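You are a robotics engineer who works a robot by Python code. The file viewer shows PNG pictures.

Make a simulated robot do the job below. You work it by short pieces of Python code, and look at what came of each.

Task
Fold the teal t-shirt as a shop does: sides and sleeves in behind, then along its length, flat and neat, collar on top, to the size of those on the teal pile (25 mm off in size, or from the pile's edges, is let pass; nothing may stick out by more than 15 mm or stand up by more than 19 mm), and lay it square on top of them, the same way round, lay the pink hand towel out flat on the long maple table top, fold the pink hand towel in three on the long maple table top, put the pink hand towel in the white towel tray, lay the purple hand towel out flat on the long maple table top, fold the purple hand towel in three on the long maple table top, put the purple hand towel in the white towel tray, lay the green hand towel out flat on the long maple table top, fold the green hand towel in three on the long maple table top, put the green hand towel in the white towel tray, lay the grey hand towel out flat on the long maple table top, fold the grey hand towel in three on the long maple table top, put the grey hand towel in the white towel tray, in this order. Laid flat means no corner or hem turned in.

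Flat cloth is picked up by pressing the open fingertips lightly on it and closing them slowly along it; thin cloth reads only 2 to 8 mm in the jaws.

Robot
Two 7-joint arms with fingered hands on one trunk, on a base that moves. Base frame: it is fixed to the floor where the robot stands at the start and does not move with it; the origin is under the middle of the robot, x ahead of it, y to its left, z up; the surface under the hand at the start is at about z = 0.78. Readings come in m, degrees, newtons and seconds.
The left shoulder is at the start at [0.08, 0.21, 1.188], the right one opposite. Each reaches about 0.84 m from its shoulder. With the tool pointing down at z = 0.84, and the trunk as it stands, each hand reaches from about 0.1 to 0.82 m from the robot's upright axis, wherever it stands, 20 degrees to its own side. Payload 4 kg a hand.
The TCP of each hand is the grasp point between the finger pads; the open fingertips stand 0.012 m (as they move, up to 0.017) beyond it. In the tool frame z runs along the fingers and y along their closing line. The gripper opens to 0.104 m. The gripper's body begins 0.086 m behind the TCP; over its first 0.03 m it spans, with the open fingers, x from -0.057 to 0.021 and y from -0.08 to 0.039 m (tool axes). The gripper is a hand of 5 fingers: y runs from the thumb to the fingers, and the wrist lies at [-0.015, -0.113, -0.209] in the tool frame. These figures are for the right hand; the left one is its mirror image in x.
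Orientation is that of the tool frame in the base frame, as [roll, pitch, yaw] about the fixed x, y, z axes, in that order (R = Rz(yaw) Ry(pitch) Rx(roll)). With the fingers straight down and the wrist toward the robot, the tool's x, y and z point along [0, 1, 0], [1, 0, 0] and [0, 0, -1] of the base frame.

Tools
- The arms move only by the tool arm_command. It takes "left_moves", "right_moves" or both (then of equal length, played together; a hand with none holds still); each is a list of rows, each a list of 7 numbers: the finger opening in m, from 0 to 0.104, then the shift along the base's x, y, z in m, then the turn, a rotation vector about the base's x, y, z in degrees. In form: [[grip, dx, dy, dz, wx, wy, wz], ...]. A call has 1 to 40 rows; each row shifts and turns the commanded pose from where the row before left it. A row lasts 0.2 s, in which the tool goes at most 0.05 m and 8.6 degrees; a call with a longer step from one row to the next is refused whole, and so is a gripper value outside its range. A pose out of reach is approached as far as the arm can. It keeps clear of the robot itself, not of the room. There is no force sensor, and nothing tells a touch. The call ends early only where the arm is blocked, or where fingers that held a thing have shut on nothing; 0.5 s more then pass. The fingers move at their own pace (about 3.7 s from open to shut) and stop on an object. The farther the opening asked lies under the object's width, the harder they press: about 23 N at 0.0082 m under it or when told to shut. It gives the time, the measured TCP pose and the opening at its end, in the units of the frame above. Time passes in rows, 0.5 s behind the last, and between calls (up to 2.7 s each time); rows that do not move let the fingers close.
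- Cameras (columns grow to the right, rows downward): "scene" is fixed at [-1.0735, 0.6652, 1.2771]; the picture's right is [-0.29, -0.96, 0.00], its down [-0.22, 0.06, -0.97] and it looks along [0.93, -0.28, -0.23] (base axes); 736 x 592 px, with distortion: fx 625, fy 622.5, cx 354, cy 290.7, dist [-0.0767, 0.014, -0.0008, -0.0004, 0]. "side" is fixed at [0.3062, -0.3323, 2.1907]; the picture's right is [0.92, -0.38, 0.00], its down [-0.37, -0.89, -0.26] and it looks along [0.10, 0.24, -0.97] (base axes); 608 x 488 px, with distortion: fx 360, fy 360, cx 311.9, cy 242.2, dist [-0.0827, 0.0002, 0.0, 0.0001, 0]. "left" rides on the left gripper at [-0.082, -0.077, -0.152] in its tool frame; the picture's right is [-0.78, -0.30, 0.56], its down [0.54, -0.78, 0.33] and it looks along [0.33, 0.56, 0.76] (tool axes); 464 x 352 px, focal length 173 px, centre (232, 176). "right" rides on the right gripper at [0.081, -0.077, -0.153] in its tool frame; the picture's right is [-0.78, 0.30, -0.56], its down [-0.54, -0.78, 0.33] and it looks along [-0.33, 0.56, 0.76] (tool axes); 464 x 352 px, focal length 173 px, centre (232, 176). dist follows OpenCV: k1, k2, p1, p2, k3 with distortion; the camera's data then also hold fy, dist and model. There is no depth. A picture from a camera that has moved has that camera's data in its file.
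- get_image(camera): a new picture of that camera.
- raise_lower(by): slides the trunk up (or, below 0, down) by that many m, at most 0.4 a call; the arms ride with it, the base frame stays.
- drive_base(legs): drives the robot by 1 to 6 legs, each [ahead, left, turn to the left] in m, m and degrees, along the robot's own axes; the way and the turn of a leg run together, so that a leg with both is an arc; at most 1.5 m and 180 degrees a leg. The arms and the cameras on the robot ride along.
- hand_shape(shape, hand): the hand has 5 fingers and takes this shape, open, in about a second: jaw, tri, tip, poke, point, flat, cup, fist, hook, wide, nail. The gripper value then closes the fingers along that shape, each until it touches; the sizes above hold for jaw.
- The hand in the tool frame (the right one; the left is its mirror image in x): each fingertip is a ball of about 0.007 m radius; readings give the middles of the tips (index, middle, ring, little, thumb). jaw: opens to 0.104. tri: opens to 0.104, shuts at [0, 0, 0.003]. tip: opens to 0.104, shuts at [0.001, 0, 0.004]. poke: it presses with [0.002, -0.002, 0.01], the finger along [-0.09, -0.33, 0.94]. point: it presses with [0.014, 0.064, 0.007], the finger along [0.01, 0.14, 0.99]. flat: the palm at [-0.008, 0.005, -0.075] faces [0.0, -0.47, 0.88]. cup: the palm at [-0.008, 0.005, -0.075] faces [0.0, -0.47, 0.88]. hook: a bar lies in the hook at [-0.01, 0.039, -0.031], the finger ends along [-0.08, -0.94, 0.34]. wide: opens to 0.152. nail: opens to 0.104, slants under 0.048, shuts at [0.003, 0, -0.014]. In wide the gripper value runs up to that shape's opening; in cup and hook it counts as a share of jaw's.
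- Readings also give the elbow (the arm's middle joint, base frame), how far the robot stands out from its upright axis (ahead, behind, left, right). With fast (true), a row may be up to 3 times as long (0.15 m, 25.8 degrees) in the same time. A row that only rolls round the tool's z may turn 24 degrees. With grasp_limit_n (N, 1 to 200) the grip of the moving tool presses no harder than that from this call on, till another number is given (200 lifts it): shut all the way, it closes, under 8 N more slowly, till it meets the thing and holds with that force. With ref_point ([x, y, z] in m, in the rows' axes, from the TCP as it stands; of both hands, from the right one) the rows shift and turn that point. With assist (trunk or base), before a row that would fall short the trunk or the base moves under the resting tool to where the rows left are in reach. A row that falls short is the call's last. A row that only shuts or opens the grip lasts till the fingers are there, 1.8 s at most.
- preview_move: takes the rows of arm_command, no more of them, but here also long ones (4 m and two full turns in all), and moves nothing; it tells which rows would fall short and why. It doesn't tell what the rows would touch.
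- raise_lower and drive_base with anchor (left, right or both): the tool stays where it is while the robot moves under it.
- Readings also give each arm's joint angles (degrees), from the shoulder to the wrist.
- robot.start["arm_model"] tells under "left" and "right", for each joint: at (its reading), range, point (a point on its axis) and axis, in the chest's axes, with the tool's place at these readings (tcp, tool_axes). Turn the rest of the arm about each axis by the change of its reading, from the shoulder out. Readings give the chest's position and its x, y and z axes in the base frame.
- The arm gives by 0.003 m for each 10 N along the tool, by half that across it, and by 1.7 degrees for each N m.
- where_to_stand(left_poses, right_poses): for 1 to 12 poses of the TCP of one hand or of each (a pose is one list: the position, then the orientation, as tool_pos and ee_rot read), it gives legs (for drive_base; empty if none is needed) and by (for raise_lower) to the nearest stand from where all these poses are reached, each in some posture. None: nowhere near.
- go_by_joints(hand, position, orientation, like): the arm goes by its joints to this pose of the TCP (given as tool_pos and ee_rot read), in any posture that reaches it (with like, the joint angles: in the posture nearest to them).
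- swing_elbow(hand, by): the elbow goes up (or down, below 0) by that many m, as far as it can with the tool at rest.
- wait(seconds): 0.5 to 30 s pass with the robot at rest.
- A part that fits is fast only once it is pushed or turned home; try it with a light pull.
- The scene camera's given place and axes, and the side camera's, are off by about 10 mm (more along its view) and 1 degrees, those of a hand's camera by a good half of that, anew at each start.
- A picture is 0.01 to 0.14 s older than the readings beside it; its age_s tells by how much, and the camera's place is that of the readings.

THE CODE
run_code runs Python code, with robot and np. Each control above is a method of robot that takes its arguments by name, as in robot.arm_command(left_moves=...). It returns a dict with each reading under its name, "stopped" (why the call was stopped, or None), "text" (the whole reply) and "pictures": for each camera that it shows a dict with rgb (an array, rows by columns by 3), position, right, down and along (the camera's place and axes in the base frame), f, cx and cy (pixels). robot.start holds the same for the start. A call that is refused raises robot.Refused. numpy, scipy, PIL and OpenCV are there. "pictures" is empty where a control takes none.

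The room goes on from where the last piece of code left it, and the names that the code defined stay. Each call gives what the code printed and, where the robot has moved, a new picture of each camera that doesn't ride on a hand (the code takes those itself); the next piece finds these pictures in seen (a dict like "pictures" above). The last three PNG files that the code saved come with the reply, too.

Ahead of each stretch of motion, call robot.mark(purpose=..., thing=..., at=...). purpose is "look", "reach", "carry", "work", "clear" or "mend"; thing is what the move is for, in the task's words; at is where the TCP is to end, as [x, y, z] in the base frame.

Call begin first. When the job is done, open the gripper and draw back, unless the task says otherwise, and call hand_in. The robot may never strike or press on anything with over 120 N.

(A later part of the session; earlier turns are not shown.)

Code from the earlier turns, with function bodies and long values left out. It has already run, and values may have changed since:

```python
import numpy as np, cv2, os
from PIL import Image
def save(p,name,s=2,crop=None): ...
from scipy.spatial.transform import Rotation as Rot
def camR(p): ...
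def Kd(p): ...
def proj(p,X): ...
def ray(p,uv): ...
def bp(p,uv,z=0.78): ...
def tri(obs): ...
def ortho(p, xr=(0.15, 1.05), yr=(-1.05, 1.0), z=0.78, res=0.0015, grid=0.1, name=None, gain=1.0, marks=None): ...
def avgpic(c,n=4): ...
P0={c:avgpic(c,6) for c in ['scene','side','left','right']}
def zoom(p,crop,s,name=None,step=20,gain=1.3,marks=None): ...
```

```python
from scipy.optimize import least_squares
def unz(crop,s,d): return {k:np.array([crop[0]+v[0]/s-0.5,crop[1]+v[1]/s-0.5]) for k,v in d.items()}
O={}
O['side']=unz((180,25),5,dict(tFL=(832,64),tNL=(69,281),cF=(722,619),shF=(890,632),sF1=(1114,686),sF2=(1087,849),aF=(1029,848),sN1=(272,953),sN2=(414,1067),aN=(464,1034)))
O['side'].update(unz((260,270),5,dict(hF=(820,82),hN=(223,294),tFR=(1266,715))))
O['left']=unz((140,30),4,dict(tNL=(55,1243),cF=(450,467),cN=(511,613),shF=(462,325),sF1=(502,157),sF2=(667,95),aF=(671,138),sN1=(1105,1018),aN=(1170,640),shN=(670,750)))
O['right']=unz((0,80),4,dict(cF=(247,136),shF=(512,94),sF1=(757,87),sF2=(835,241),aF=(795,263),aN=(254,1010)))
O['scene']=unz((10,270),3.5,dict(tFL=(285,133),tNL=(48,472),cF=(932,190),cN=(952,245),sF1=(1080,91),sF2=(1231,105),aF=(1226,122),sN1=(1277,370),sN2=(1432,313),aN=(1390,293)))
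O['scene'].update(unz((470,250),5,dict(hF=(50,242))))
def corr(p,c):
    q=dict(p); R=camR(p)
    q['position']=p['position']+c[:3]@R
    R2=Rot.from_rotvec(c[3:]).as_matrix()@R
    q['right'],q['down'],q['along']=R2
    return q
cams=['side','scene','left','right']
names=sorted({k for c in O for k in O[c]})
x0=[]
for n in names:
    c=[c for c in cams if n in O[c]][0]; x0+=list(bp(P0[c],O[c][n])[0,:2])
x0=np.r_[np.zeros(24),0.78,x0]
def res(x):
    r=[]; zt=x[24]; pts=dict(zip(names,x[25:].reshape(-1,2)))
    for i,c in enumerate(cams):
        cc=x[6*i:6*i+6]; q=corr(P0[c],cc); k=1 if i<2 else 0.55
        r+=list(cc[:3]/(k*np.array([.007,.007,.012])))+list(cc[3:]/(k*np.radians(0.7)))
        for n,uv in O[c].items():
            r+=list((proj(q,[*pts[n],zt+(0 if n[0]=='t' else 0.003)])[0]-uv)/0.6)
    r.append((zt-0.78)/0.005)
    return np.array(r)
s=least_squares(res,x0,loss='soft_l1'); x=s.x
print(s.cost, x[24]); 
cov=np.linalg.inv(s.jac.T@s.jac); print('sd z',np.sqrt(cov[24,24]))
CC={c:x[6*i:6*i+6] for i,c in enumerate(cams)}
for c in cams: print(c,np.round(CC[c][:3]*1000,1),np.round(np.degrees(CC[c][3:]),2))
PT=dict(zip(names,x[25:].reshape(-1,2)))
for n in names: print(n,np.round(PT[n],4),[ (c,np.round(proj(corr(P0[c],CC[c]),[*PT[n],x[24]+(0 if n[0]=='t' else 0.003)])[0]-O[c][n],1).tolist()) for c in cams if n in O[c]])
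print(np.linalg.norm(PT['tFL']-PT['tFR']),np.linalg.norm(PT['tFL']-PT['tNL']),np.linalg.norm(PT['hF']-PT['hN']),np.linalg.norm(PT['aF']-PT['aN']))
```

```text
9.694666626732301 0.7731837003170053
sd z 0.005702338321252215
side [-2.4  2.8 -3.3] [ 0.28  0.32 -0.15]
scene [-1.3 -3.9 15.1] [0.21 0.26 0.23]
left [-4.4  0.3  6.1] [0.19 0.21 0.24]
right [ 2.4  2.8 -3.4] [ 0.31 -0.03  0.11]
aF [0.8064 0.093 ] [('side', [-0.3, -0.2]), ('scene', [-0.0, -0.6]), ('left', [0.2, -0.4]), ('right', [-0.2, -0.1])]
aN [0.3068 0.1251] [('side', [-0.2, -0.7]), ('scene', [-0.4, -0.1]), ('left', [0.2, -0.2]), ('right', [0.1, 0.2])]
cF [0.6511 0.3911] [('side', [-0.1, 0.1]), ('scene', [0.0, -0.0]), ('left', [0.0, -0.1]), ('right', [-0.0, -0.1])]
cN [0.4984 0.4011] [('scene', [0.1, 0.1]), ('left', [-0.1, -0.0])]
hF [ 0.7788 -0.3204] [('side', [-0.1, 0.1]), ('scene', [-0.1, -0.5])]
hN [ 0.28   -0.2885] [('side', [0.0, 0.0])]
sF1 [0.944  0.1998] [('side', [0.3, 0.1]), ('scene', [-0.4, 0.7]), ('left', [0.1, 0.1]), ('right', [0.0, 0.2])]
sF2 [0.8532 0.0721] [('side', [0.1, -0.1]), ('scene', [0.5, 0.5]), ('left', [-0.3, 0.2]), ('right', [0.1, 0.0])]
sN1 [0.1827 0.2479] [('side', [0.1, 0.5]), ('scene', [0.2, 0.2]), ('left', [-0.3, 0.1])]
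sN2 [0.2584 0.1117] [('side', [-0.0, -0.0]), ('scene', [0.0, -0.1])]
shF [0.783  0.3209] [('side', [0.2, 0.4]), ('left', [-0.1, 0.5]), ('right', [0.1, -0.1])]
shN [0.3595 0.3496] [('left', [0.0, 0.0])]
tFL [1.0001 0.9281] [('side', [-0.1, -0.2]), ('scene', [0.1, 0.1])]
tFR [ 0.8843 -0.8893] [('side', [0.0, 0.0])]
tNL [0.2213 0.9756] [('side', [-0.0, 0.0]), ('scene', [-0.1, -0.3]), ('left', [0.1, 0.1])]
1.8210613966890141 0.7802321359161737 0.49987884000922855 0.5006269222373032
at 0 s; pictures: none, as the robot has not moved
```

```python
ZT=0.776
TH=np.radians(-3.62)
EU=np.array([np.cos(TH),np.sin(TH),0]);EV=np.array([-np.sin(TH),np.cos(TH),0]);EZ=np.array([0,0,1.])
RT=np.array([EU,EV,EZ]).T
def W(u,v,z): return RT@np.array([u,v,z],float)
def T(p): 
    p=np.asarray(p,float)
    if p.shape[-1]==2: p=np.concatenate([p,np.zeros(p.shape[:-1]+(1,))],-1)
    return p@RT
def cam(c,n=4): return dict(corr(avgpic(c,n),CC[c]),name=c)
def toT(p):
    q=dict(p)
    for k in('position','right','down','along'): q[k]=T(p[k])
    return q
C0={c:corr(P0[c],CC[c]) for c in cams}
for n in names: print(n,np.round(T(PT[n])[:2],3))
# pile corners
sd=unz((260,270),5,dict(NR=(258,882),NL=(143,522),FR=(686,728),cR=(697,608),cL=(620,418),FL=(548,358)))
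sc=unz((470,250),5,dict(NR=(1196,380),NL=(765,420),FR=(835,238)))
for k in sc: 
    X,e=tri([(C0['side'],sd[k]),(C0['scene'],sc[k])]);print(k,np.round(T(X),3),e)
X,e=tri([(C0['side'],sd['cL']),(C0['right'],unz((0,80),4,dict(a=(1340,942)))['a'])]);print('cL',np.round(T(X),3),e)
for k in sd: print(k,np.round(T(bp(C0['side'],sd[k],0.825)),3))
ortho(toT(C0['side']),(0.1,1.0),(-0.9,-0.2),z=0.825,res=0.001,grid=0.05,name='a.png',gain=1.3)
zoom(P0['side'],(60,150,300,390),4,'b.png',gain=2)
zoom(P0['scene'],(230,0,736,592),2,'c.png',gain=2)
print(robot.where_to_stand(left_poses=[[0.90,0.18,0.79,180,0,90],[0.21,0.24,0.79,180,0,90]],right_poses=[[0.76,-0.3,0.79,180,0,90],[0.3,-0.27,0.79,180,0,90]]))
```

```text
aF [0.799 0.144]
aN [0.298 0.144]
cF [0.625 0.431]
cN [0.472 0.432]
hF [ 0.798 -0.271]
hN [ 0.298 -0.27 ]
sF1 [0.93  0.259]
sF2 [0.847 0.126]
sN1 [0.167 0.259]
sN2 [0.251 0.128]
shF [0.761 0.37 ]
shN [0.337 0.372]
tFL [0.939 0.989]
tFR [ 0.939 -0.832]
tNL [0.159 0.988]
NR [ 0.194 -0.662  0.825] [array([ 0.5, -1.4]), array([ 2. , -0.2])]
NL [ 0.196 -0.401  0.82 ] [array([ 0.7, -2.1]), array([3.3, 0. ])]
FR [ 0.512 -0.669  0.825] [array([-0.,  0.]), array([-0.,  0.])]
cL [ 0.527 -0.445  0.9  ] [array([-1.6,  0.7]), array([ 0.3, -2.4])]
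NR [[ 0.191 -0.666  0.825]]
NL [[ 0.192 -0.407  0.825]]
FR [[ 0.512 -0.669  0.825]]
cR [[ 0.55  -0.595  0.825]]
cL [[ 0.545 -0.452  0.825]]
FL [[ 0.51  -0.394  0.825]]
{'stopped': None, 'text': 'legs: [[0.15, 0.0, 0.0], [0.0, 0.0, -15.0]]\nby: 0.0', 'legs': [[0.15, 0.0, 0.0], [0.0, 0.0, -15.0]], 'by': 0.0, 'pictures': {}}
at 0 s; pictures: scene, side, a.png, b.png, c.png
```

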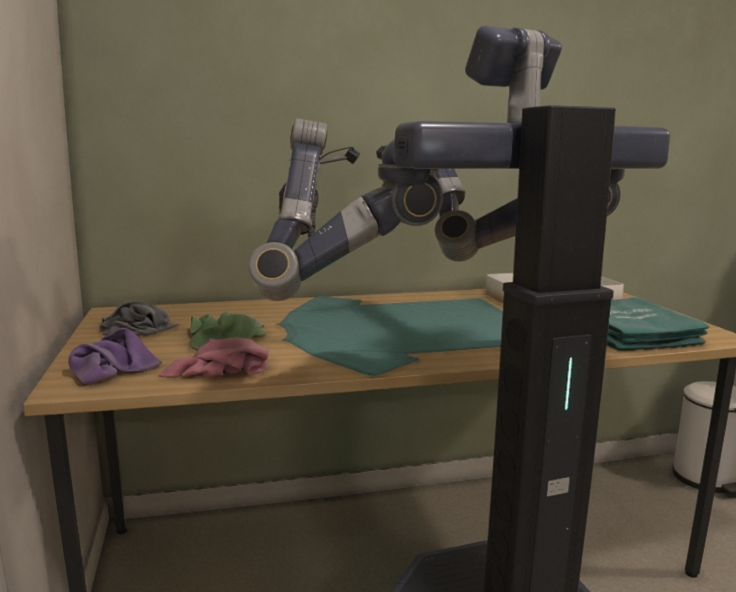

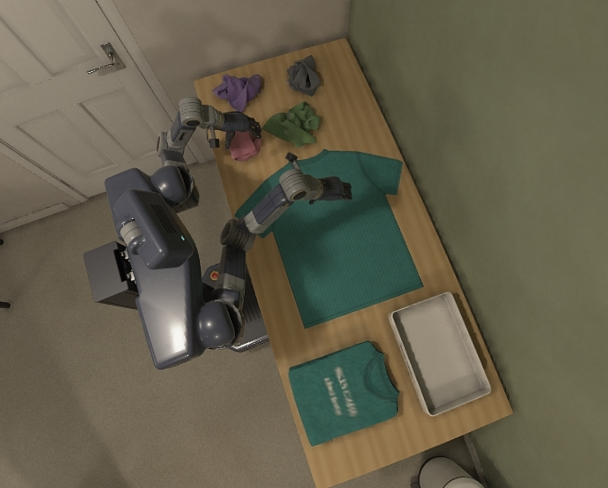

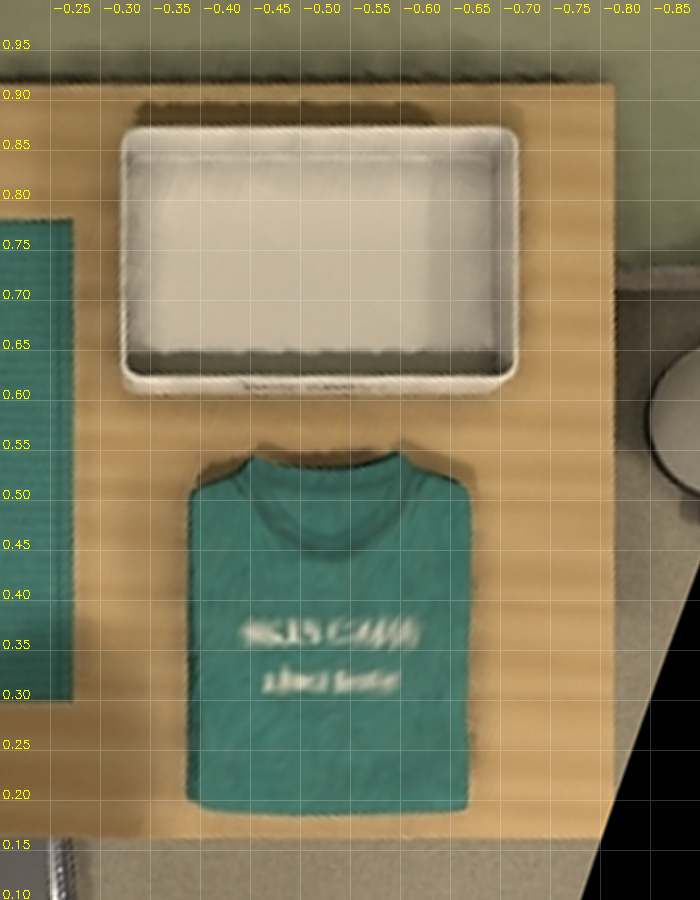

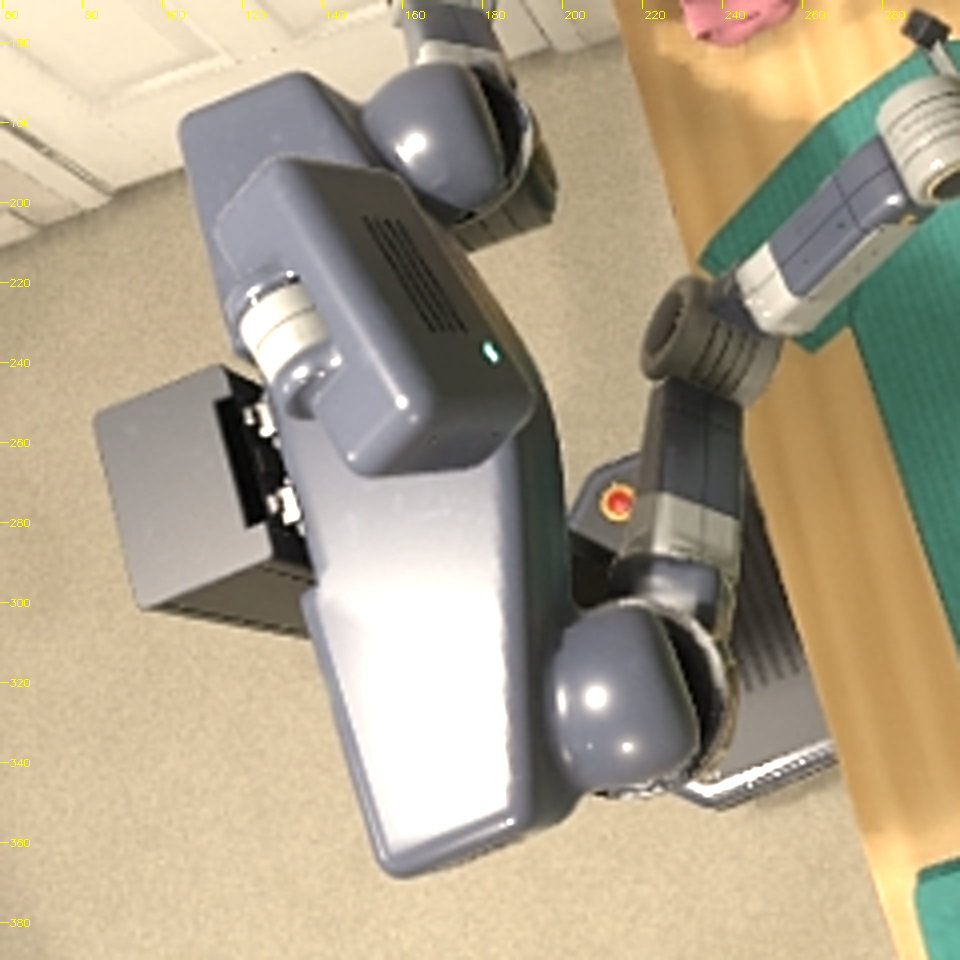

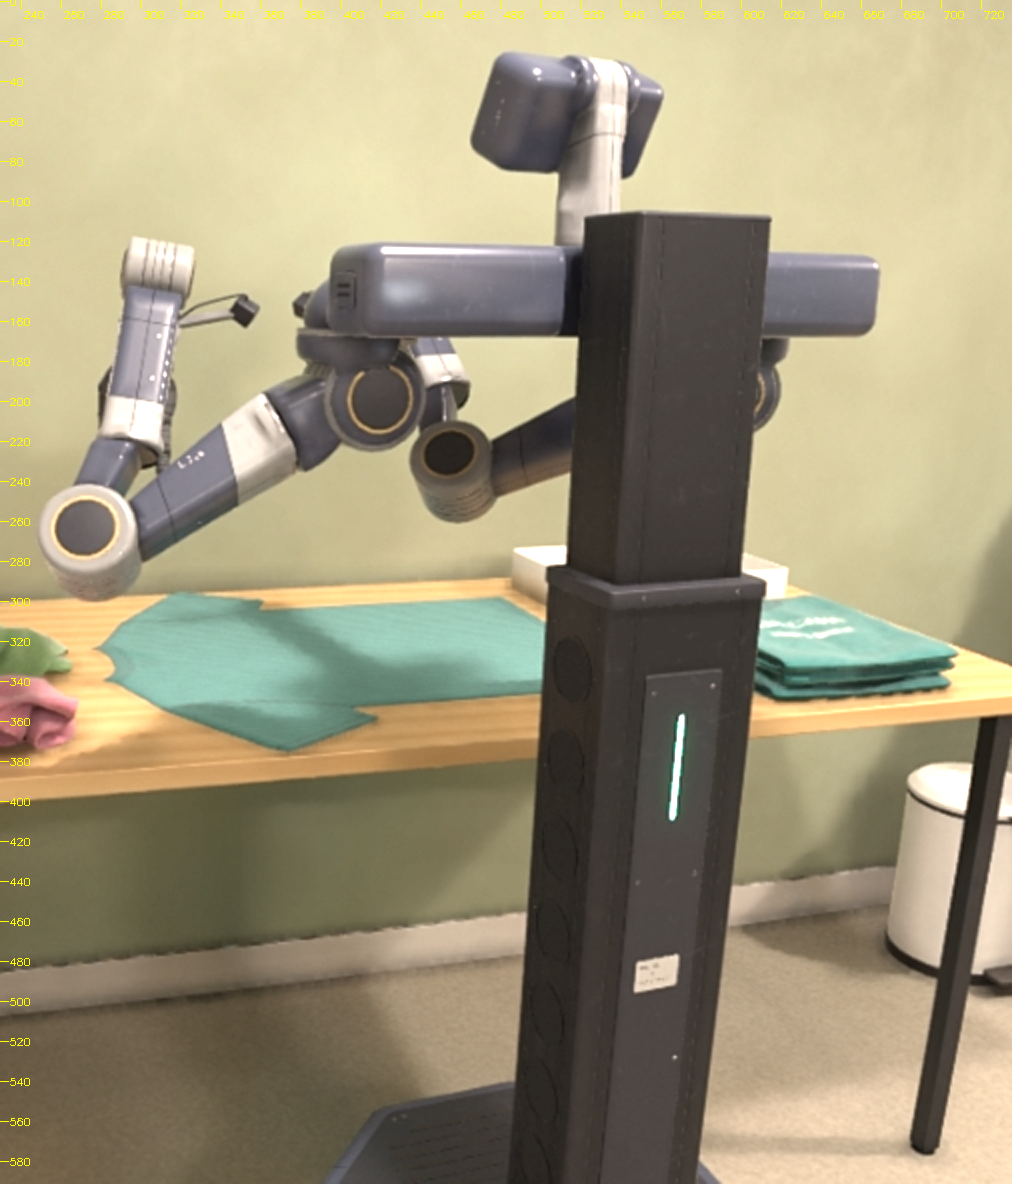

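```python
from scipy.spatial.transform import Slerp
R0=np.array([[0,1,0],[1,0,0],[0,0,-1.]]).T
def ori(yaw=0,pitch=0,roll=0):
    # table frame; pitch>0: fingers tilt forward; roll>0: fingers tilt to the left
    return Rot.from_euler('z',yaw,degrees=True).as_matrix()@Rot.from_euler('y',-pitch,degrees=True).as_matrix()@Rot.from_euler('x',roll,degrees=True).as_matrix()@R0
LAST=dict(robot.start)
def meas(h,r=None):
    r=r or LAST
    return T(r[h+'_tool_pos']),RT.T@Rot.from_euler('xyz',r[h+'_ee_rot'],degrees=True).as_matrix()
CMD={h:[*meas(h),0.104] for h in('left','right')}
def ypr(R):
    e=Rot.from_matrix(R@R0.T).as_euler('ZYX',degrees=True); return np.round([e[0],-e[1],e[2]],1)
def status(r=None,tips=False):
    r=r or LAST
    for h in('left','right'):
        p,R=meas(h,r)
        print(h,'pos',np.round(p,4),'err mm',np.round((p-CMD[h][0])*1000,1),'ypr',ypr(R),'w',r[h+'_gripper_width'],'q',np.round(r[h+'_joint angles']).astype(int).tolist(),'elb',np.round(T(r[h+'_elbow']),2))
        if tips: print('   tips',r[h+'_fingertips'],'low z',np.round((np.array(r[h+'_fingertips'])@R.T+p)[:,2]-0.007,4))
    print('t',r['clock'],'base',r['robot x, y, heading'],'chest z',r['chest position'][2],'stopped',r['stopped'])
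def rows_from(h,poses,start=None):
    p,R,g=start or CMD[h]; rows=[]
    for (p2,R2,g2) in poses:
        d=RT@(np.asarray(p2)-p); w=RT@Rot.from_matrix(R2@R.T).as_rotvec(degrees=True)
        rows.append([float(g2),*map(float,d),*map(float,w)]); p,R=np.asarray(p2,float),R2
    return rows
def need(a,b,v=0.04,w=7.5):
    return max(np.linalg.norm(np.asarray(a[0])-b[0])/v,np.degrees(Rot.from_matrix(b[1]@a[1].T).magnitude())/w)
def lerp(a,b,t):
    return (np.asarray(a[0])*(1-t)+np.asarray(b[0])*t,Rot.from_rotvec(Rot.from_matrix(b[1]@a[1].T).as_rotvec()*t).as_matrix()@a[1],a[2]*(1-t)+b[2]*t)
def plan(L=None,R=None,v=0.04,w=7.5,start=None):
    # way points (pos,R,grip) played together; v may be a list per leg
    start=start or CMD
    way={h:x for h,x in(('left',L),('right',R)) if x is not None}
    n=len(next(iter(way.values()))); out={h:[] for h in way}; cur={h:tuple(start[h]) for h in way}
    for i in range(n):
        vi=v[i] if isinstance(v,(list,tuple)) else v
        tg={h:(way[h][i] if way[h][i] is not None else cur[h]) for h in way}
        k=max(1,int(np.ceil(max(need(cur[h],tg[h],vi,w) for h in way)-1e-6)))
        for h in way:
            out[h]+=[lerp(cur[h],tg[h],(j+1)/k) for j in range(k)]; cur[h]=tg[h]
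    return out
def resync(h):
    p,R=meas(h); CMD[h][0]=p; CMD[h][1]=R
def play(pl,quiet=False,tips=False,**kw):
    global LAST
    n=len(next(iter(pl.values())))
    for i in range(0,n,40):
        a={h+'_moves':rows_from(h,pl[h][i:i+40]) for h in pl}
        r=robot.arm_command(**a,**kw); LAST=r
        for h in pl: CMD[h]=list(pl[h][min(i+40,n)-1]); CMD[h][0]=np.array(CMD[h][0],float)
        if r['stopped']:
            print('STOPPED',r['stopped']); print(r['text'][:600]); status(r,tips)
            for h in pl: resync(h)
            return r
    if not quiet: status(r,tips)
    return r
def prev(pl,every=1):
    n=len(next(iter(pl.values())))
    every=max(every,int(np.ceil(n/39)))
    idx=sorted(set(list(range(every-1,n,every))+[n-1]))
    r=robot.preview_move(**{h+'_moves':rows_from(h,[pl[h][i] for i in idx]) for h in pl})
    print(n,'rows, every',every,':',r['text']); return r
def mark(purpose,thing,at): robot.mark(purpose=purpose,thing=thing,at=[float(a) for a in RT@np.asarray(at,float)])
def Pz(u,v,z,yaw=0,pitch=0,roll=0,g=0.04): return (np.array([u,v,z],float),ori(yaw,pitch,roll),g)
status(tips=True)
L=[Pz(0.222,0.24,0.86),Pz(0.222,0.24,0.79),Pz(0.3,0.24,0.9,pitch=-8),Pz(0.41,0.24,0.95,pitch=-15),Pz(0.58,0.24,0.81,pitch=-30)]
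Rr=[Pz(0.333,-0.245,0.86),Pz(0.333,-0.245,0.79),Pz(0.37,-0.245,0.83,pitch=-8),Pz(0.41,-0.245,0.85,pitch=-15),Pz(0.47,-0.245,0.81,pitch=-30)]
r=prev(plan(L,Rr)); print(r.keys())
```

```text
left pos [0.3034 0.3897 1.093 ] err mm [0. 0. 0.] ypr [ 3.7 -0.2 -0.1] w 0.1036 q [-92, -67, 144, 124, 81, -113, 16] elb [0.05 0.48 1.05]
   tips [[-0.0058, 0.058, 0.003], [0.0118, 0.0588, 0.0034], [0.0279, 0.06, 0.0], [0.0434, 0.0566, -0.0195], [-0.0006, -0.0583, 0.0021]] low z [1.0828 1.0824 1.0857 1.1052 1.0841]
right pos [0.5128 0.0984 1.0974] err mm [0. 0. 0.] ypr [ 3.6 -0.  -0.2] w 0.1036 q [-64, 74, 38, 81, -59, -98, 3] elb [0.19 0.06 1.09]
   tips [[0.0061, 0.0588, 0.0032], [-0.0108, 0.0588, 0.0048], [-0.0282, 0.0588, 0.0004], [-0.0439, 0.0571, -0.0191], [-0.0001, -0.0593, 0.0018]] low z [1.0872 1.0856 1.0901 1.1097 1.0886]
t 0.0 base [0.0026, 0.0007, -0.1] chest z 1.1878 stopped None
28 rows, every 1 : left hand would fall short: row 6, 7, 8, 9, 10, 11, 12, 13, 14, 17, 18, 19, 20, 21, 22, 23, 24, 25, 26, 27, 28 (row 6: the arm would meet the robot's body; short by 0.017 m and 0.0 degrees; another posture of the arm reaches the last pose; with assist the robot looks for a place from which the rows are in reach)
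left fingertips at the last pose, as now bent (base frame): [[0.641, 0.193, 0.78], [0.642, 0.21, 0.778], [0.646, 0.227, 0.781], [0.654, 0.241, 0.799], [0.54, 0.206, 0.839]]
right fingertips at the last pose, as now bent (base frame): [[0.501, -0.272, 0.779], [0.5, -0.289, 0.777], [0.501, -0.306, 0.781], [0.508, -0.322, 0.798], [0.4, -0.272, 0.838]]
dict_keys(['stopped', 'text', 'left hand would fall short', 'left fingertips at the last pose, as now bent (base frame)', 'right fingertips at the last pose, as now bent (base frame)', 'pictures'])
at 0 s; pictures: scene, side
```

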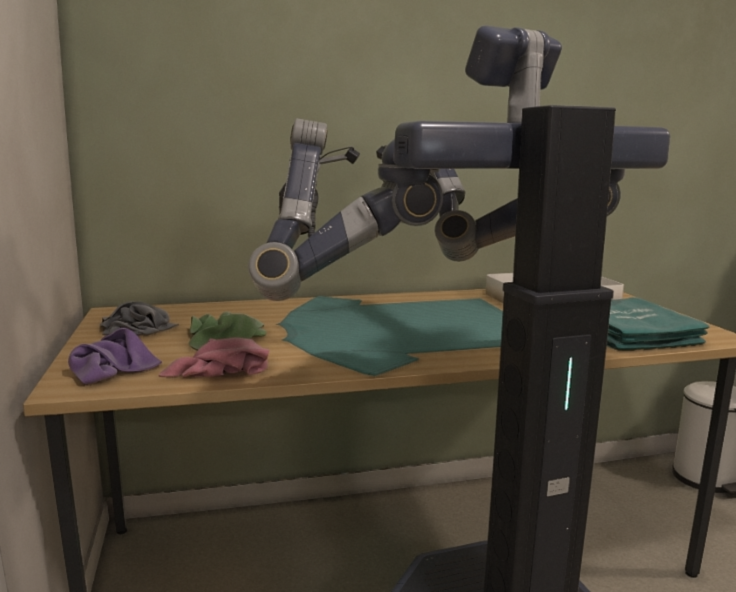

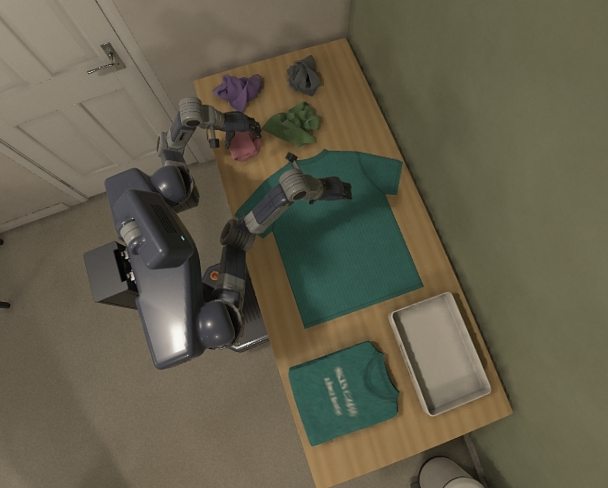

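```python
AM=robot.start['arm_model']
def fk(h,q):
    m=AM[h]; R=np.eye(3); t=np.zeros(3); pts=[];axs=[]
    for i in range(7):
        a=np.array(m['axis'][i]);a/=np.linalg.norm(a); p=np.array(m['point'][i])
        pts.append(R@p+t); axs.append(R@a)
        th=np.radians(q[i]-m['at'][i]); K=np.array([[0,-a[2],a[1]],[a[2],0,-a[0]],[-a[1],a[0],0]])
        Ri=np.eye(3)+np.sin(th)*K+(1-np.cos(th))*K@K
        t=R@(p-Ri@p)+t; R=R@Ri
    return R@np.array(m['tcp'])+t,R@np.array(m['tool_axes']).T,np.array(pts),np.array(axs)
def chest(r=None):
    r=r or LAST
    return T(r['chest position']),RT.T@np.array(r['chest axes']).T
def chest_at(u,v,z,head=0): return np.array([u,v,z]),Rot.from_euler('z',head,degrees=True).as_matrix()
def ik(h,pose,q0,ch=None,it=60,center=0.0):
    cp,cR=ch or chest(); p=cR.T@(pose[0]-cp); R=cR.T@pose[1]
    rg=np.array(AM[h]['range']); q=np.array(q0,float); mid=rg.mean(1); half=(rg[:,1]-rg[:,0])/2
    for k in range(it):
        tp,tR,pts,axs=fk(h,q)
        e=np.r_[p-tp,0.3*Rot.from_matrix(R@tR.T).as_rotvec()]
        J=np.vstack([np.cross(axs,tp-pts).T,0.3*axs.T])
        s=(q-mid)/half
        free=np.ones(7)
        for _ in range(2):
            Jf=J*free; Ji=Jf.T@np.linalg.inv(Jf@Jf.T+1e-4*np.eye(6))
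            dq=Ji@e
            if center and k<it-8: dq+=(np.eye(7)-Ji@Jf)@(-center*s**7*free)
            blk=((q<=rg[:,0]+1)&(dq<0))|((q>=rg[:,1]-1)&(dq>0))
            if not blk.any(): break
            free[blk]=0
        dq=np.degrees(dq); dq*=min(1,15/max(1e-9,np.abs(dq).max()))
        q=np.clip(q+dq,rg[:,0]+1,rg[:,1]-1)
        if not center and np.linalg.norm(e)<2e-4: break
    tp,tR,pts,axs=fk(h,q)
    err=np.linalg.norm(p-tp)+0.3*Rot.from_matrix(R@tR.T).magnitude()
    return q,err,pts@cR.T+cp
for h in('left','right'):
    print(h,np.round(fk(h,np.zeros(7))[2],3).tolist(),np.round(fk(h,np.zeros(7))[3],2).tolist(),np.round(fk(h,np.zeros(7))[0],3))
def sols(h,pose,ch=None,n=40):
    rg=np.array(AM[h]['range']); out=[]; rs=np.random.RandomState(0)
    for i in range(n):
        q,e,pts=ik(h,pose,rs.uniform(rg[:,0],rg[:,1]),ch,it=90,center=0.3)
        if e<0.002 and not any(np.abs(q-o[0]).max()<15 for o in out): out.append((q,pts))
    for q,pts in out: print('  ',np.round(q).astype(int),'elbow',np.round(pts[3],2),'margin',np.round(np.min(np.minimum(q-rg[:,0],rg[:,1]-q))))
    return out
for p in (L[1],L[3],L[4],Pz(0.88,0.24,0.79)):
    print(p[0]); sols('left',p)
```

```text
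left [[0.078, 0.208, 0.071], [0.078, 0.208, 0.001], [0.078, 0.208, -0.089], [0.058, 0.208, -0.299], [0.079, 0.208, -0.395], [0.079, 0.209, -0.599], [0.079, 0.209, -0.669]] [[-0.0, -0.0, 1.0], [-0.0, -1.0, -0.0], [-0.0, -0.0, 1.0], [-0.0, -1.0, -0.0], [-0.0, -0.0, 1.0], [-0.0, -1.0, -0.0], [-0.0, -0.0, 1.0]] [ 0.044  0.194 -0.835]
right [[0.078, -0.212, 0.07], [0.078, -0.212, -0.0], [0.078, -0.212, -0.09], [0.058, -0.212, -0.3], [0.079, -0.212, -0.396], [0.079, -0.211, -0.6], [0.079, -0.211, -0.67]] [[0.0, 0.0, -1.0], [-0.0, -1.0, -0.0], [0.0, 0.0, -1.0], [0.0, -1.0, -0.0], [0.0, 0.0, -1.0], [0.0, -1.0, -0.0], [0.0, 0.0, -1.0]] [ 0.044 -0.196 -0.836]
[0.222 0.24  0.79 ]
   [ 12 -52   9 134  24 -49 -29] elbow [-0.17  0.14  1.02] margin 13.0
   [  56  -50   -5  134 -150   65  115] elbow [-0.06  0.01  1.01] margin 13.0
   [ 46 -50  -2 134  29 -61 -58] elbow [-0.09  0.03  1.01] margin 13.0
   [ -6 -54  13 134  17 -44 -10] elbow [-0.19  0.22  1.03] margin 12.0
[0.41 0.24 0.95]
   [-53  90  91 114 -69 -80 -67] elbow [ 0.25 -0.03  1.19] margin 33.0
   [  61   94  -94  115 -106   71 -127] elbow [0.17 0.49 1.21] margin 30.0
   [ 62  87 -90 115  71 -77  51] elbow [0.17 0.5  1.17] margin 32.0
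   [-53  94  94 115 109  76 111] elbow [ 0.25 -0.02  1.21] margin 30.0
[0.58 0.24 0.81]
   [-19  62  59  45 -47 -83 -22] elbow [0.31 0.13 1.04] margin 32.0
   [-22  77  98  45  97  69 151] elbow [0.34 0.1  1.12] margin 21.0
   [  24   77  -98   45  -96   69 -161] elbow [0.32 0.37 1.12] margin 11.0
   [  1  53   0  45   1 -90  -4] elbow [0.29 0.23 0.99] margin 25.0
   [-22  68  75  45 -61 -78 -26] elbow [0.32 0.11 1.07] margin 37.0
   [ 19  60 -52  45  42 -84  11] elbow [0.3  0.33 1.03] margin 31.0
   [ 24  74 -91  45  78 -71  19] elbow [0.31 0.37 1.11] margin 43.0
[0.88 0.24 0.79]
at 0 s; pictures: none, as the robot has not moved
```

```python
def track(h,poses,q0,ch,show=True):
    rg=np.array(AM[h]['range']); q=np.array(q0,float); worst=999; out=[]
    for p in poses:
        q,e,pts=ik(h,p,q,ch,it=30,center=0.15)
        m=np.min(np.minimum(q-rg[:,0],rg[:,1]-q)); worst=min(worst,m if e<0.002 else -e*1000); out.append(q)
        if show: print('   ',np.round(p[0],2),np.round(q).astype(int),'elb',np.round(pts[3],2),'m',round(m),'e',round(e*1000,1))
    return worst,out
QO=[62,80,-80,100,70,-70,40]
for ch in (chest_at(0,0,1.188,3.5),chest_at(0,0,1.27,3.5),chest_at(-0.08,0,1.188,0)):
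    print(ch[0]); track('left',L,QO,ch); track('right',Rr,[62,80,-80,100,70,-70,-40],ch)
cs=unz((60,150),4,dict(a=(93,415),b=(222,365),c=(272,558),d=(140,610)))
sc=unz((230,0),2,dict(a=(650,211),b=(585,218),d=(771,217)))
for k in sc: print(k,tri([(C0['side'],cs[k]),(C0['scene'],sc[k])]))
```

```text
[0.    0.    1.188]
    [0.22 0.24 0.86] [ 106   82 -146  146    2  -51   69] elb [-0.05  0.49  1.17] m 1 e 21.5
    [0.22 0.24 0.79] [ 106   71 -146  134    5  -49   60] elb [-0.04  0.48  1.11] m 1 e 56.9
    [0.3  0.24 0.9 ] [  84   82 -111  139   43  -67   62] elb [0.06 0.51 1.15] m 8 e 0.0
    [0.41 0.24 0.95] [ 62  89 -91 114  72 -75  51] elb [0.17 0.49 1.18] m 33 e 0.0
    [0.58 0.24 0.81] [ 24  75 -92  44  79 -71  18] elb [0.31 0.36 1.11] m 42 e 0.0
    [ 0.33 -0.24  0.86] [  96   81 -130  137   16  -55   72] elb [ 0.06 -0.5   1.15] m 10 e 0.0
    [ 0.33 -0.24  0.79] [  92   75 -143  126   -1  -50   83] elb [ 0.09 -0.5   1.12] m 4 e 0.0
    [ 0.37 -0.24  0.83] [  81   82 -124  125   33  -54   70] elb [ 0.14 -0.5   1.16] m 22 e 0.0
    [ 0.41 -0.24  0.85] [  72   83 -111  115   55  -61   57] elb [ 0.18 -0.49  1.16] m 32 e 0.0
    [ 0.47 -0.24  0.81] [  56   76 -105   85   73  -69   38] elb [ 0.26 -0.45  1.12] m 42 e 0.0
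[0.   0.   1.27]
    [0.22 0.24 0.86] [ 106   69 -146  132    6  -49   58] elb [-0.04  0.48  1.18] m 1 e 62.6
    [0.22 0.24 0.79] [ 106   59 -146  117    9  -43   50] elb [-0.03  0.46  1.13] m 1 e 91.6
    [0.3  0.24 0.9 ] [  87   70 -129  130   22  -61   62] elb [0.05 0.5  1.18] m 17 e 0.0
    [0.41 0.24 0.95] [  63   76 -101  111   56  -71   51] elb [0.16 0.49 1.2 ] m 36 e 0.0
    [0.58 0.24 0.81] [ 18  66 -89  30  75 -63  12] elb [0.31 0.33 1.15] m 28 e 0.0
    [ 0.33 -0.24  0.86] [  94   71 -143  124   -2  -49   79] elb [ 0.07 -0.5   1.19] m 4 e 0.0
    [ 0.33 -0.24  0.79] [ 106   56 -146  111   -6  -42   65] elb [ 0.02 -0.46  1.11] m 1 e 4.8
    [ 0.37 -0.24  0.83] [  87   64 -131  113   20  -52   63] elb [ 0.11 -0.48  1.15] m 16 e 0.0
    [ 0.41 -0.24  0.85] [  76   65 -117  106   40  -59   51] elb [ 0.16 -0.48  1.15] m 30 e 0.0
    [ 0.47 -0.24  0.81] [  55   62 -103   76   60  -66   33] elb [ 0.24 -0.43  1.13] m 44 e 0.0
[-0.08   0.     1.188]
    [0.22 0.24 0.86] [  94   81 -135  140   10  -55   75] elb [-0.04  0.5   1.15] m 7 e 0.0
    [0.22 0.24 0.79] [  94   72 -146  129   -5  -51   80] elb [-0.03  0.5   1.11] m 1 e 0.0
    [0.3  0.24 0.9 ] [  74   90 -108  127   52  -60   64] elb [0.06 0.5  1.19] m 20 e 0.0
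    [0.41 0.24 0.95] [ 57  92 -93  99  76 -70  45] elb [0.14 0.47 1.2 ] m 32 e 0.0
    [0.58 0.24 0.81] [  6  76 -88   3  88 -69  -3] elb [0.29 0.26 1.12] m 1 e 9.2
    [ 0.33 -0.24  0.86] [  87   49 -103  122   27  -72   37] elb [-0.01 -0.44  0.99] m 20 e 0.0
    [ 0.33 -0.24  0.79] [  87   52 -118  114   19  -57   47] elb [-0.01 -0.46  1.01] m 20 e 0.0
    [ 0.37 -0.24  0.83] [ 71  58 -99 108  38 -70  41] elb [ 0.06 -0.46  1.03] m 36 e 0.0
    [ 0.41 -0.24  0.85] [ 58  64 -89  95  51 -76  37] elb [ 0.12 -0.45  1.06] m 39 e 0.0
    [ 0.47 -0.24  0.81] [ 37  68 -84  60  65 -77  23] elb [ 0.21 -0.39  1.07] m 38 e 0.0
a (array([-0.16215566,  0.06845273,  1.34355183]), [array([-0.4,  1.4]), array([-2.3, -0.2])])
b (array([-0.0730055 ,  0.07033185,  1.34203325]), [array([-0. ,  0.3]), array([-0.4, -0.1])])
d (array([-0.15966676, -0.05815651,  1.34292075]), [array([ 0.3, -0.7]), array([ 1.2, -0.1])])
at 0 s; pictures: none, as the robot has not moved
```

```python
def best(h,pose,ch,q0=None,n=12):
    rg=np.array(AM[h]['range']); sg=1 if h=='left' else -1; b=(-99,None,None)
    for q1,q2,q3 in[(100,40,-110),(90,60,-110),(70,60,-80),(50,70,-80),(30,60,-60),(95,50,-120),(10,60,-40),(60,40,-60)]:
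        q,e,pts=ik(h,pose,[q1,q2,q3,90,40,-70,30*sg],ch,it=60,center=0.05)
        mm=np.minimum(q-rg[:,0],rg[:,1]-q); m=mm.min() if e<0.002 else -e*1000
        if m>b[0] and q[1]>10 and q[2]<20 or b[1] is None: b=(m,q,pts)
    return b
L=[Pz(0.222,0.245,0.90,-12),Pz(0.222,0.245,0.79,-12),Pz(0.3,0.245,0.9,-6,pitch=-5),Pz(0.41,0.245,0.95,pitch=-10),Pz(0.58,0.245,0.81,12,pitch=-20)]
for ch in (chest_at(0,0,1.188,3.5),chest_at(-0.04,0,1.188,0),chest_at(-0.07,0,1.188,0)):
    print(ch[0])
    for p in L:
        m,q,pts=best('left',p,ch); print('  ',p[0],round(m),np.round(q).astype(int),np.round(pts[3],2))
```

```text
[0.    0.    1.188]
   [0.222 0.245 0.9  ] -23 [ 106  104 -141  146    6  -24   69] [-0.04  0.48  1.28]
   [0.222 0.245 0.79 ] -45 [ 106   77 -146  132   11  -36   48] [-0.04  0.49  1.14]
   [0.3   0.245 0.9  ] 7 [  94   72 -110  140   42  -67   43] [0.01 0.49 1.1 ]
   [0.41  0.245 0.95 ] 29 [ 65  74 -83 118  59 -85  46] [0.15 0.49 1.1 ]
   [0.58  0.245 0.81 ] 43 [ 32  65 -79  60  53 -72  37] [0.27 0.39 1.06]
[-0.04   0.     1.188]
   [0.222 0.245 0.9  ] -4 [ 106   99 -133  146   21  -33   60] [-0.06  0.49  1.25]
   [0.222 0.245 0.79 ] -21 [ 106   76 -146  130    6  -36   54] [-0.05  0.49  1.13]
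   [0.3   0.245 0.9  ] 12 [  93   69 -105  135   45  -69   41] [0.   0.49 1.09]
   [0.41  0.245 0.95 ] 32 [ 65  74 -82 112  59 -83  43] [0.14 0.48 1.1 ]
   [0.58  0.245 0.81 ] 45 [ 31  67 -78  50  56 -70  32] [0.26 0.36 1.07]
[-0.07   0.     1.188]
   [0.222 0.245 0.9  ] 4 [ 100   95 -126  143   30  -39   57] [-0.06  0.5   1.23]
   [0.222 0.245 0.79 ] 1 [  98   77 -146  127    0  -36   66] [-0.05  0.5   1.14]
   [0.3   0.245 0.9  ] 18 [ 89  32 -85 129  33 -94  12] [-0.01  0.37  0.93]
   [0.41  0.245 0.95 ] 33 [ 61  74 -81 106  59 -82  41] [0.13 0.47 1.1 ]
   [0.58  0.245 0.81 ] 35 [ 24  69 -75  37  58 -67  27] [0.26 0.34 1.08]
at 0 s; pictures: none, as the robot has not moved
```

```python
def after(r):
    global LAST
    LAST=r
    for h in('left','right'): resync(h)
    status(r)
def drive(u,v,head=0,**kw):
    b=LAST['robot x, y, heading']; d=RT@np.array([u,v,0])-np.array([b[0],b[1],0]); a=np.radians(b[2])
    turn=head+np.degrees(TH)-b[2]
    ah=d[0]*np.cos(a)+d[1]*np.sin(a); lf=-d[0]*np.sin(a)+d[1]*np.cos(a)
    if abs(turn)<0.7: turn=0
    r=robot.drive_base(legs=[[float(ah),float(lf),float(turn)]],**kw); after(r); print('base T',np.round(T(r['robot x, y, heading'][:2]),3)); return r
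def joints(h,pose,like=None):
    kw={} if like is None else dict(like=[float(a) for a in like])
    r=robot.go_by_joints(hand=h,position=[float(a) for a in RT@pose[0]],orientation=[float(a) for a in Rot.from_matrix(RT@pose[1]).as_euler('xyz',degrees=True)],**kw)
    global LAST; LAST=r; CMD[h][0]=np.array(pose[0]);CMD[h][1]=pose[1]; status(r); return r
mark('reach','teal t-shirt, near sleeve',[0.23,0.245,0.90])
drive(-0.10,0.0)
pl0=Pz(0.23,0.245,0.90,-8)
m,q,pts=best('left',pl0,chest()); print(m,q,pts[3])
q,e,pts=ik('left',pl0,[85,62,-105,130,35,-65,45]); print(q,e,pts[3])
joints('left',pl0,q)
```

```text
left pos [0.2234 0.3722 1.093 ] err mm [0. 0. 0.] ypr [ 0.1 -0.2 -0.1] w 0.1036 q [-92, -67, 144, 124, 81, -113, 16] elb [-0.03  0.48  1.05]
right pos [0.4145 0.0687 1.0977] err mm [0. 0. 0.] ypr [ 0.1  0.  -0.2] w 0.1036 q [-64, 74, 38, 81, -59, -98, 3] elb [0.09 0.05 1.09]
t 1.8 base [-0.1016, 0.01, -3.4] chest z 1.1878 stopped None
base T [-0.102  0.004  0.   ]
8.598519668418191 [  97.73667776   75.11880839 -113.26615064  138.40148033   37.80202759
  -57.90460454   44.55298053] [-0.08162043  0.49882388  1.11841713]
[ 100.47817887   68.77886112 -111.51137681  138.40197186   38.31057179
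  -62.13641986   38.32600379] 8.712537964213038e-09 [-0.09372214  0.48619888  1.0860729 ]
left pos [0.2302 0.2447 0.8998] err mm [ 0.2 -0.3 -0.2] ypr [-8.2 -0.1 -0.2] w 0.1036 q [101, 68, -111, 139, 38, -63, 37] elb [-0.1   0.48  1.08]
right pos [0.4145 0.0684 1.0976] err mm [ 0.  -0.3 -0.1] ypr [ 0.1 -0.1 -0.2] w 0.1036 q [-64, 74, 38, 81, -59, -98, 3] elb [0.09 0.05 1.09]
t 10.2 base [-0.1014, 0.01, -3.4] chest z 1.1879 stopped None
at 10 s; pictures: scene, side
```

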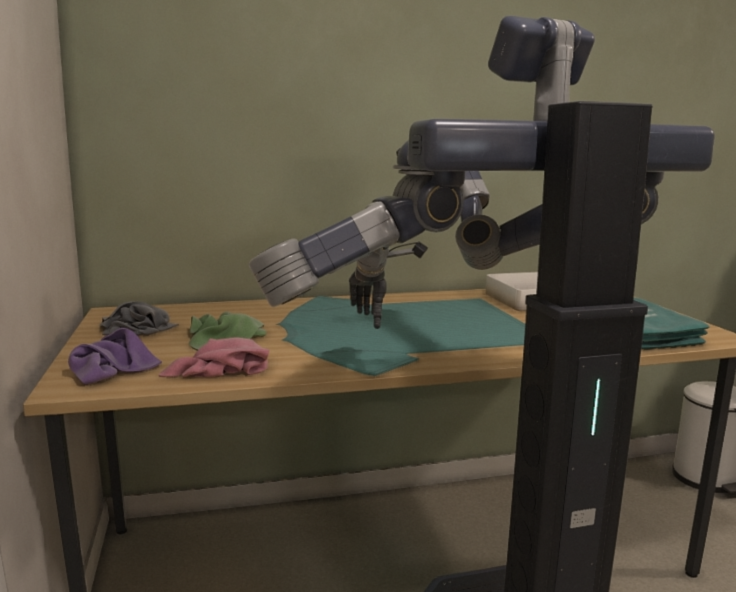

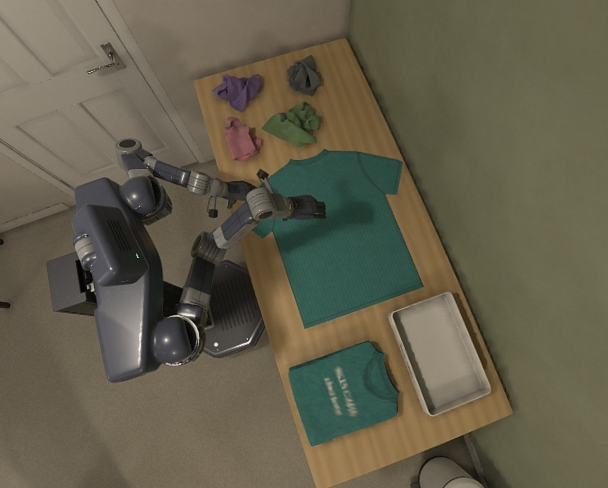

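```python
P1={c:avgpic(c,4) for c in ['left','right','side','scene']}
L=[Pz(0.222,0.245,0.83,-10)]+[Pz(0.222,0.245,0.79,-10),Pz(0.3,0.245,0.9,-6,pitch=-3),Pz(0.41,0.245,0.95,pitch=-6),Pz(0.58,0.245,0.80,10,pitch=-12)]
Rr=[Pz(0.333,-0.245,0.83),Pz(0.333,-0.245,0.79),Pz(0.37,-0.245,0.83,pitch=-8),Pz(0.41,-0.245,0.85,pitch=-15),Pz(0.47,-0.245,0.80,pitch=-25)]
r=prev(plan(L,Rr))
zoom(P1['left'],(0,0,464,352),2.5,'a.png');zoom(P1['right'],(0,0,464,352),2.5,'b.png')
```

```text
26 rows, every 1 : every row is in reach
left fingertips at the last pose, as now bent (base frame): [[0.651, 0.208, 0.785], [0.65, 0.225, 0.783], [0.65, 0.242, 0.787], [0.649, 0.257, 0.806], [0.537, 0.201, 0.81]]
right fingertips at the last pose, as now bent (base frame): [[0.504, -0.272, 0.774], [0.503, -0.289, 0.773], [0.504, -0.306, 0.776], [0.509, -0.322, 0.794], [0.398, -0.272, 0.824]]
at 10 s; pictures: scene, side, a.png, b.png
```

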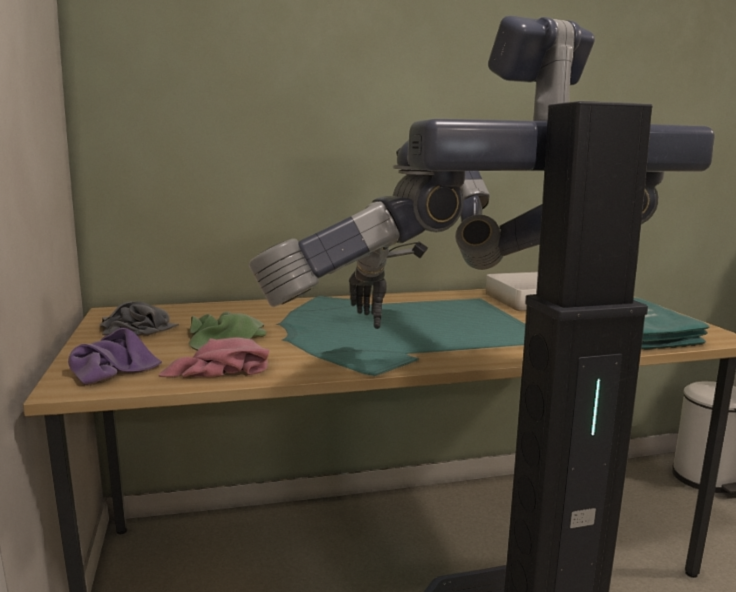

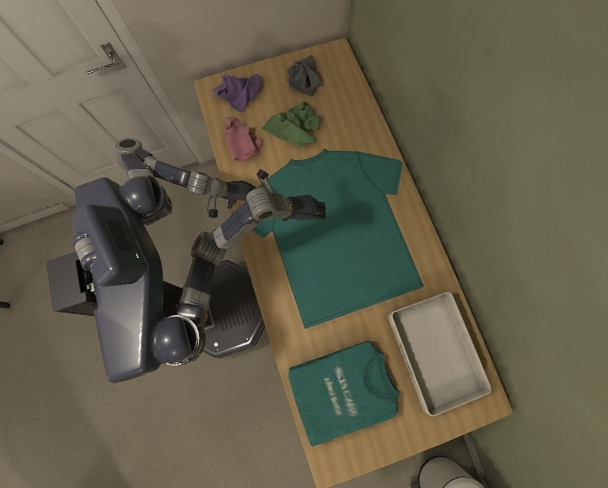

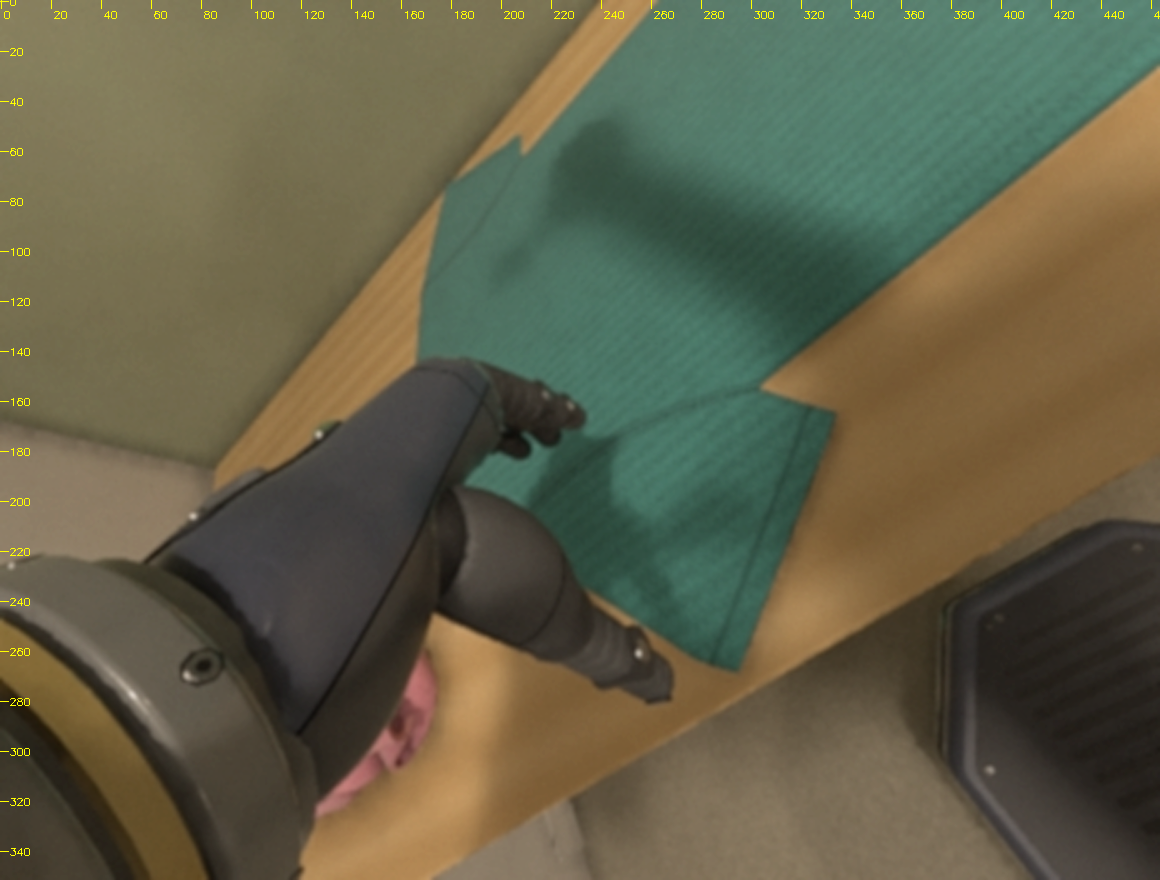

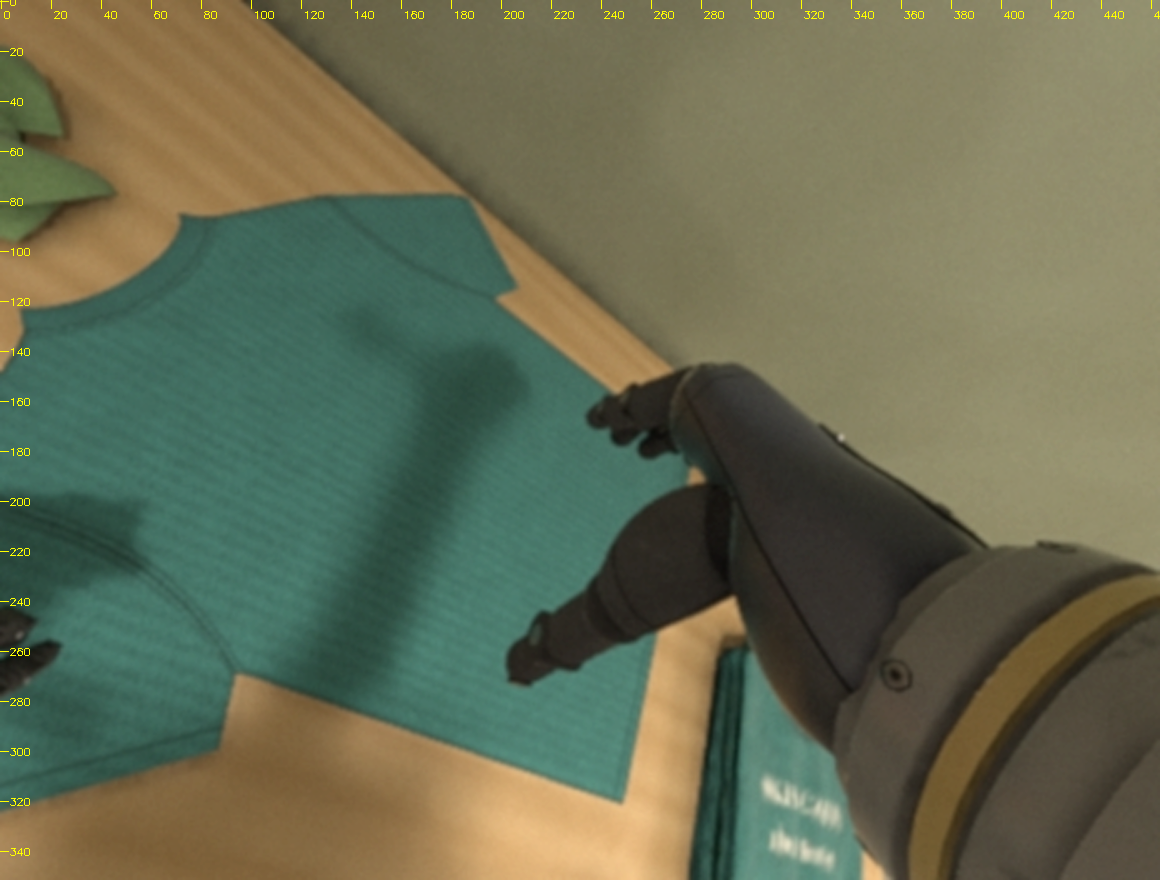

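```python
mark('reach','teal t-shirt, near sleeve and hem corner',[0.333,-0.245,0.82])
r=play(plan([Pz(0.215,0.25,0.86,-10),Pz(0.208,0.25,0.82,-10)],[Pz(0.345,-0.21,0.89),Pz(0.333,-0.245,0.82)],v=[0.04,0.02]),tips=True)
P2={c:avgpic(c,4) for c in ['left','right','side','scene']}
zoom(P2['left'],(0,0,464,352),2.5,'a.png');zoom(P2['right'],(0,0,464,352),2.5,'b.png')
```

```text
left pos [0.2084 0.2496 0.8208] err mm [ 0.4 -0.4  0.8] ypr [-10.1  -0.1  -0.1] w 0.0403 q [100, 76, -137, 131, 13, -42, 56] elb [-0.09  0.5   1.13]
   tips [[-0.0061, 0.0271, 0.0039], [0.011, 0.0269, 0.0039], [0.0265, 0.0281, -0.0001], [0.0435, 0.03, -0.0118], [-0.0004, -0.0272, 0.0025]] low z [0.8099 0.8098 0.8138 0.8255 0.8113]
right pos [ 0.3323 -0.2455  0.8204] err mm [-0.7 -0.5  0.4] ypr [ 0.1 -0.1 -0.2] w 0.0399 q [-70, 19, 96, 114, -1, -79, -31] elb [-0.01 -0.11  0.91]
   tips [[0.0068, 0.0275, 0.0045], [-0.0113, 0.027, 0.0041], [-0.027, 0.0288, -0.0003], [-0.0436, 0.0306, -0.0122], [0.0004, -0.0281, 0.0031]] low z [0.8088 0.8093 0.8137 0.8257 0.8103]
t 13.9 base [-0.1014, 0.01, -3.4] chest z 1.1886 stopped None
at 14 s; pictures: scene, side, a.png, b.png
```

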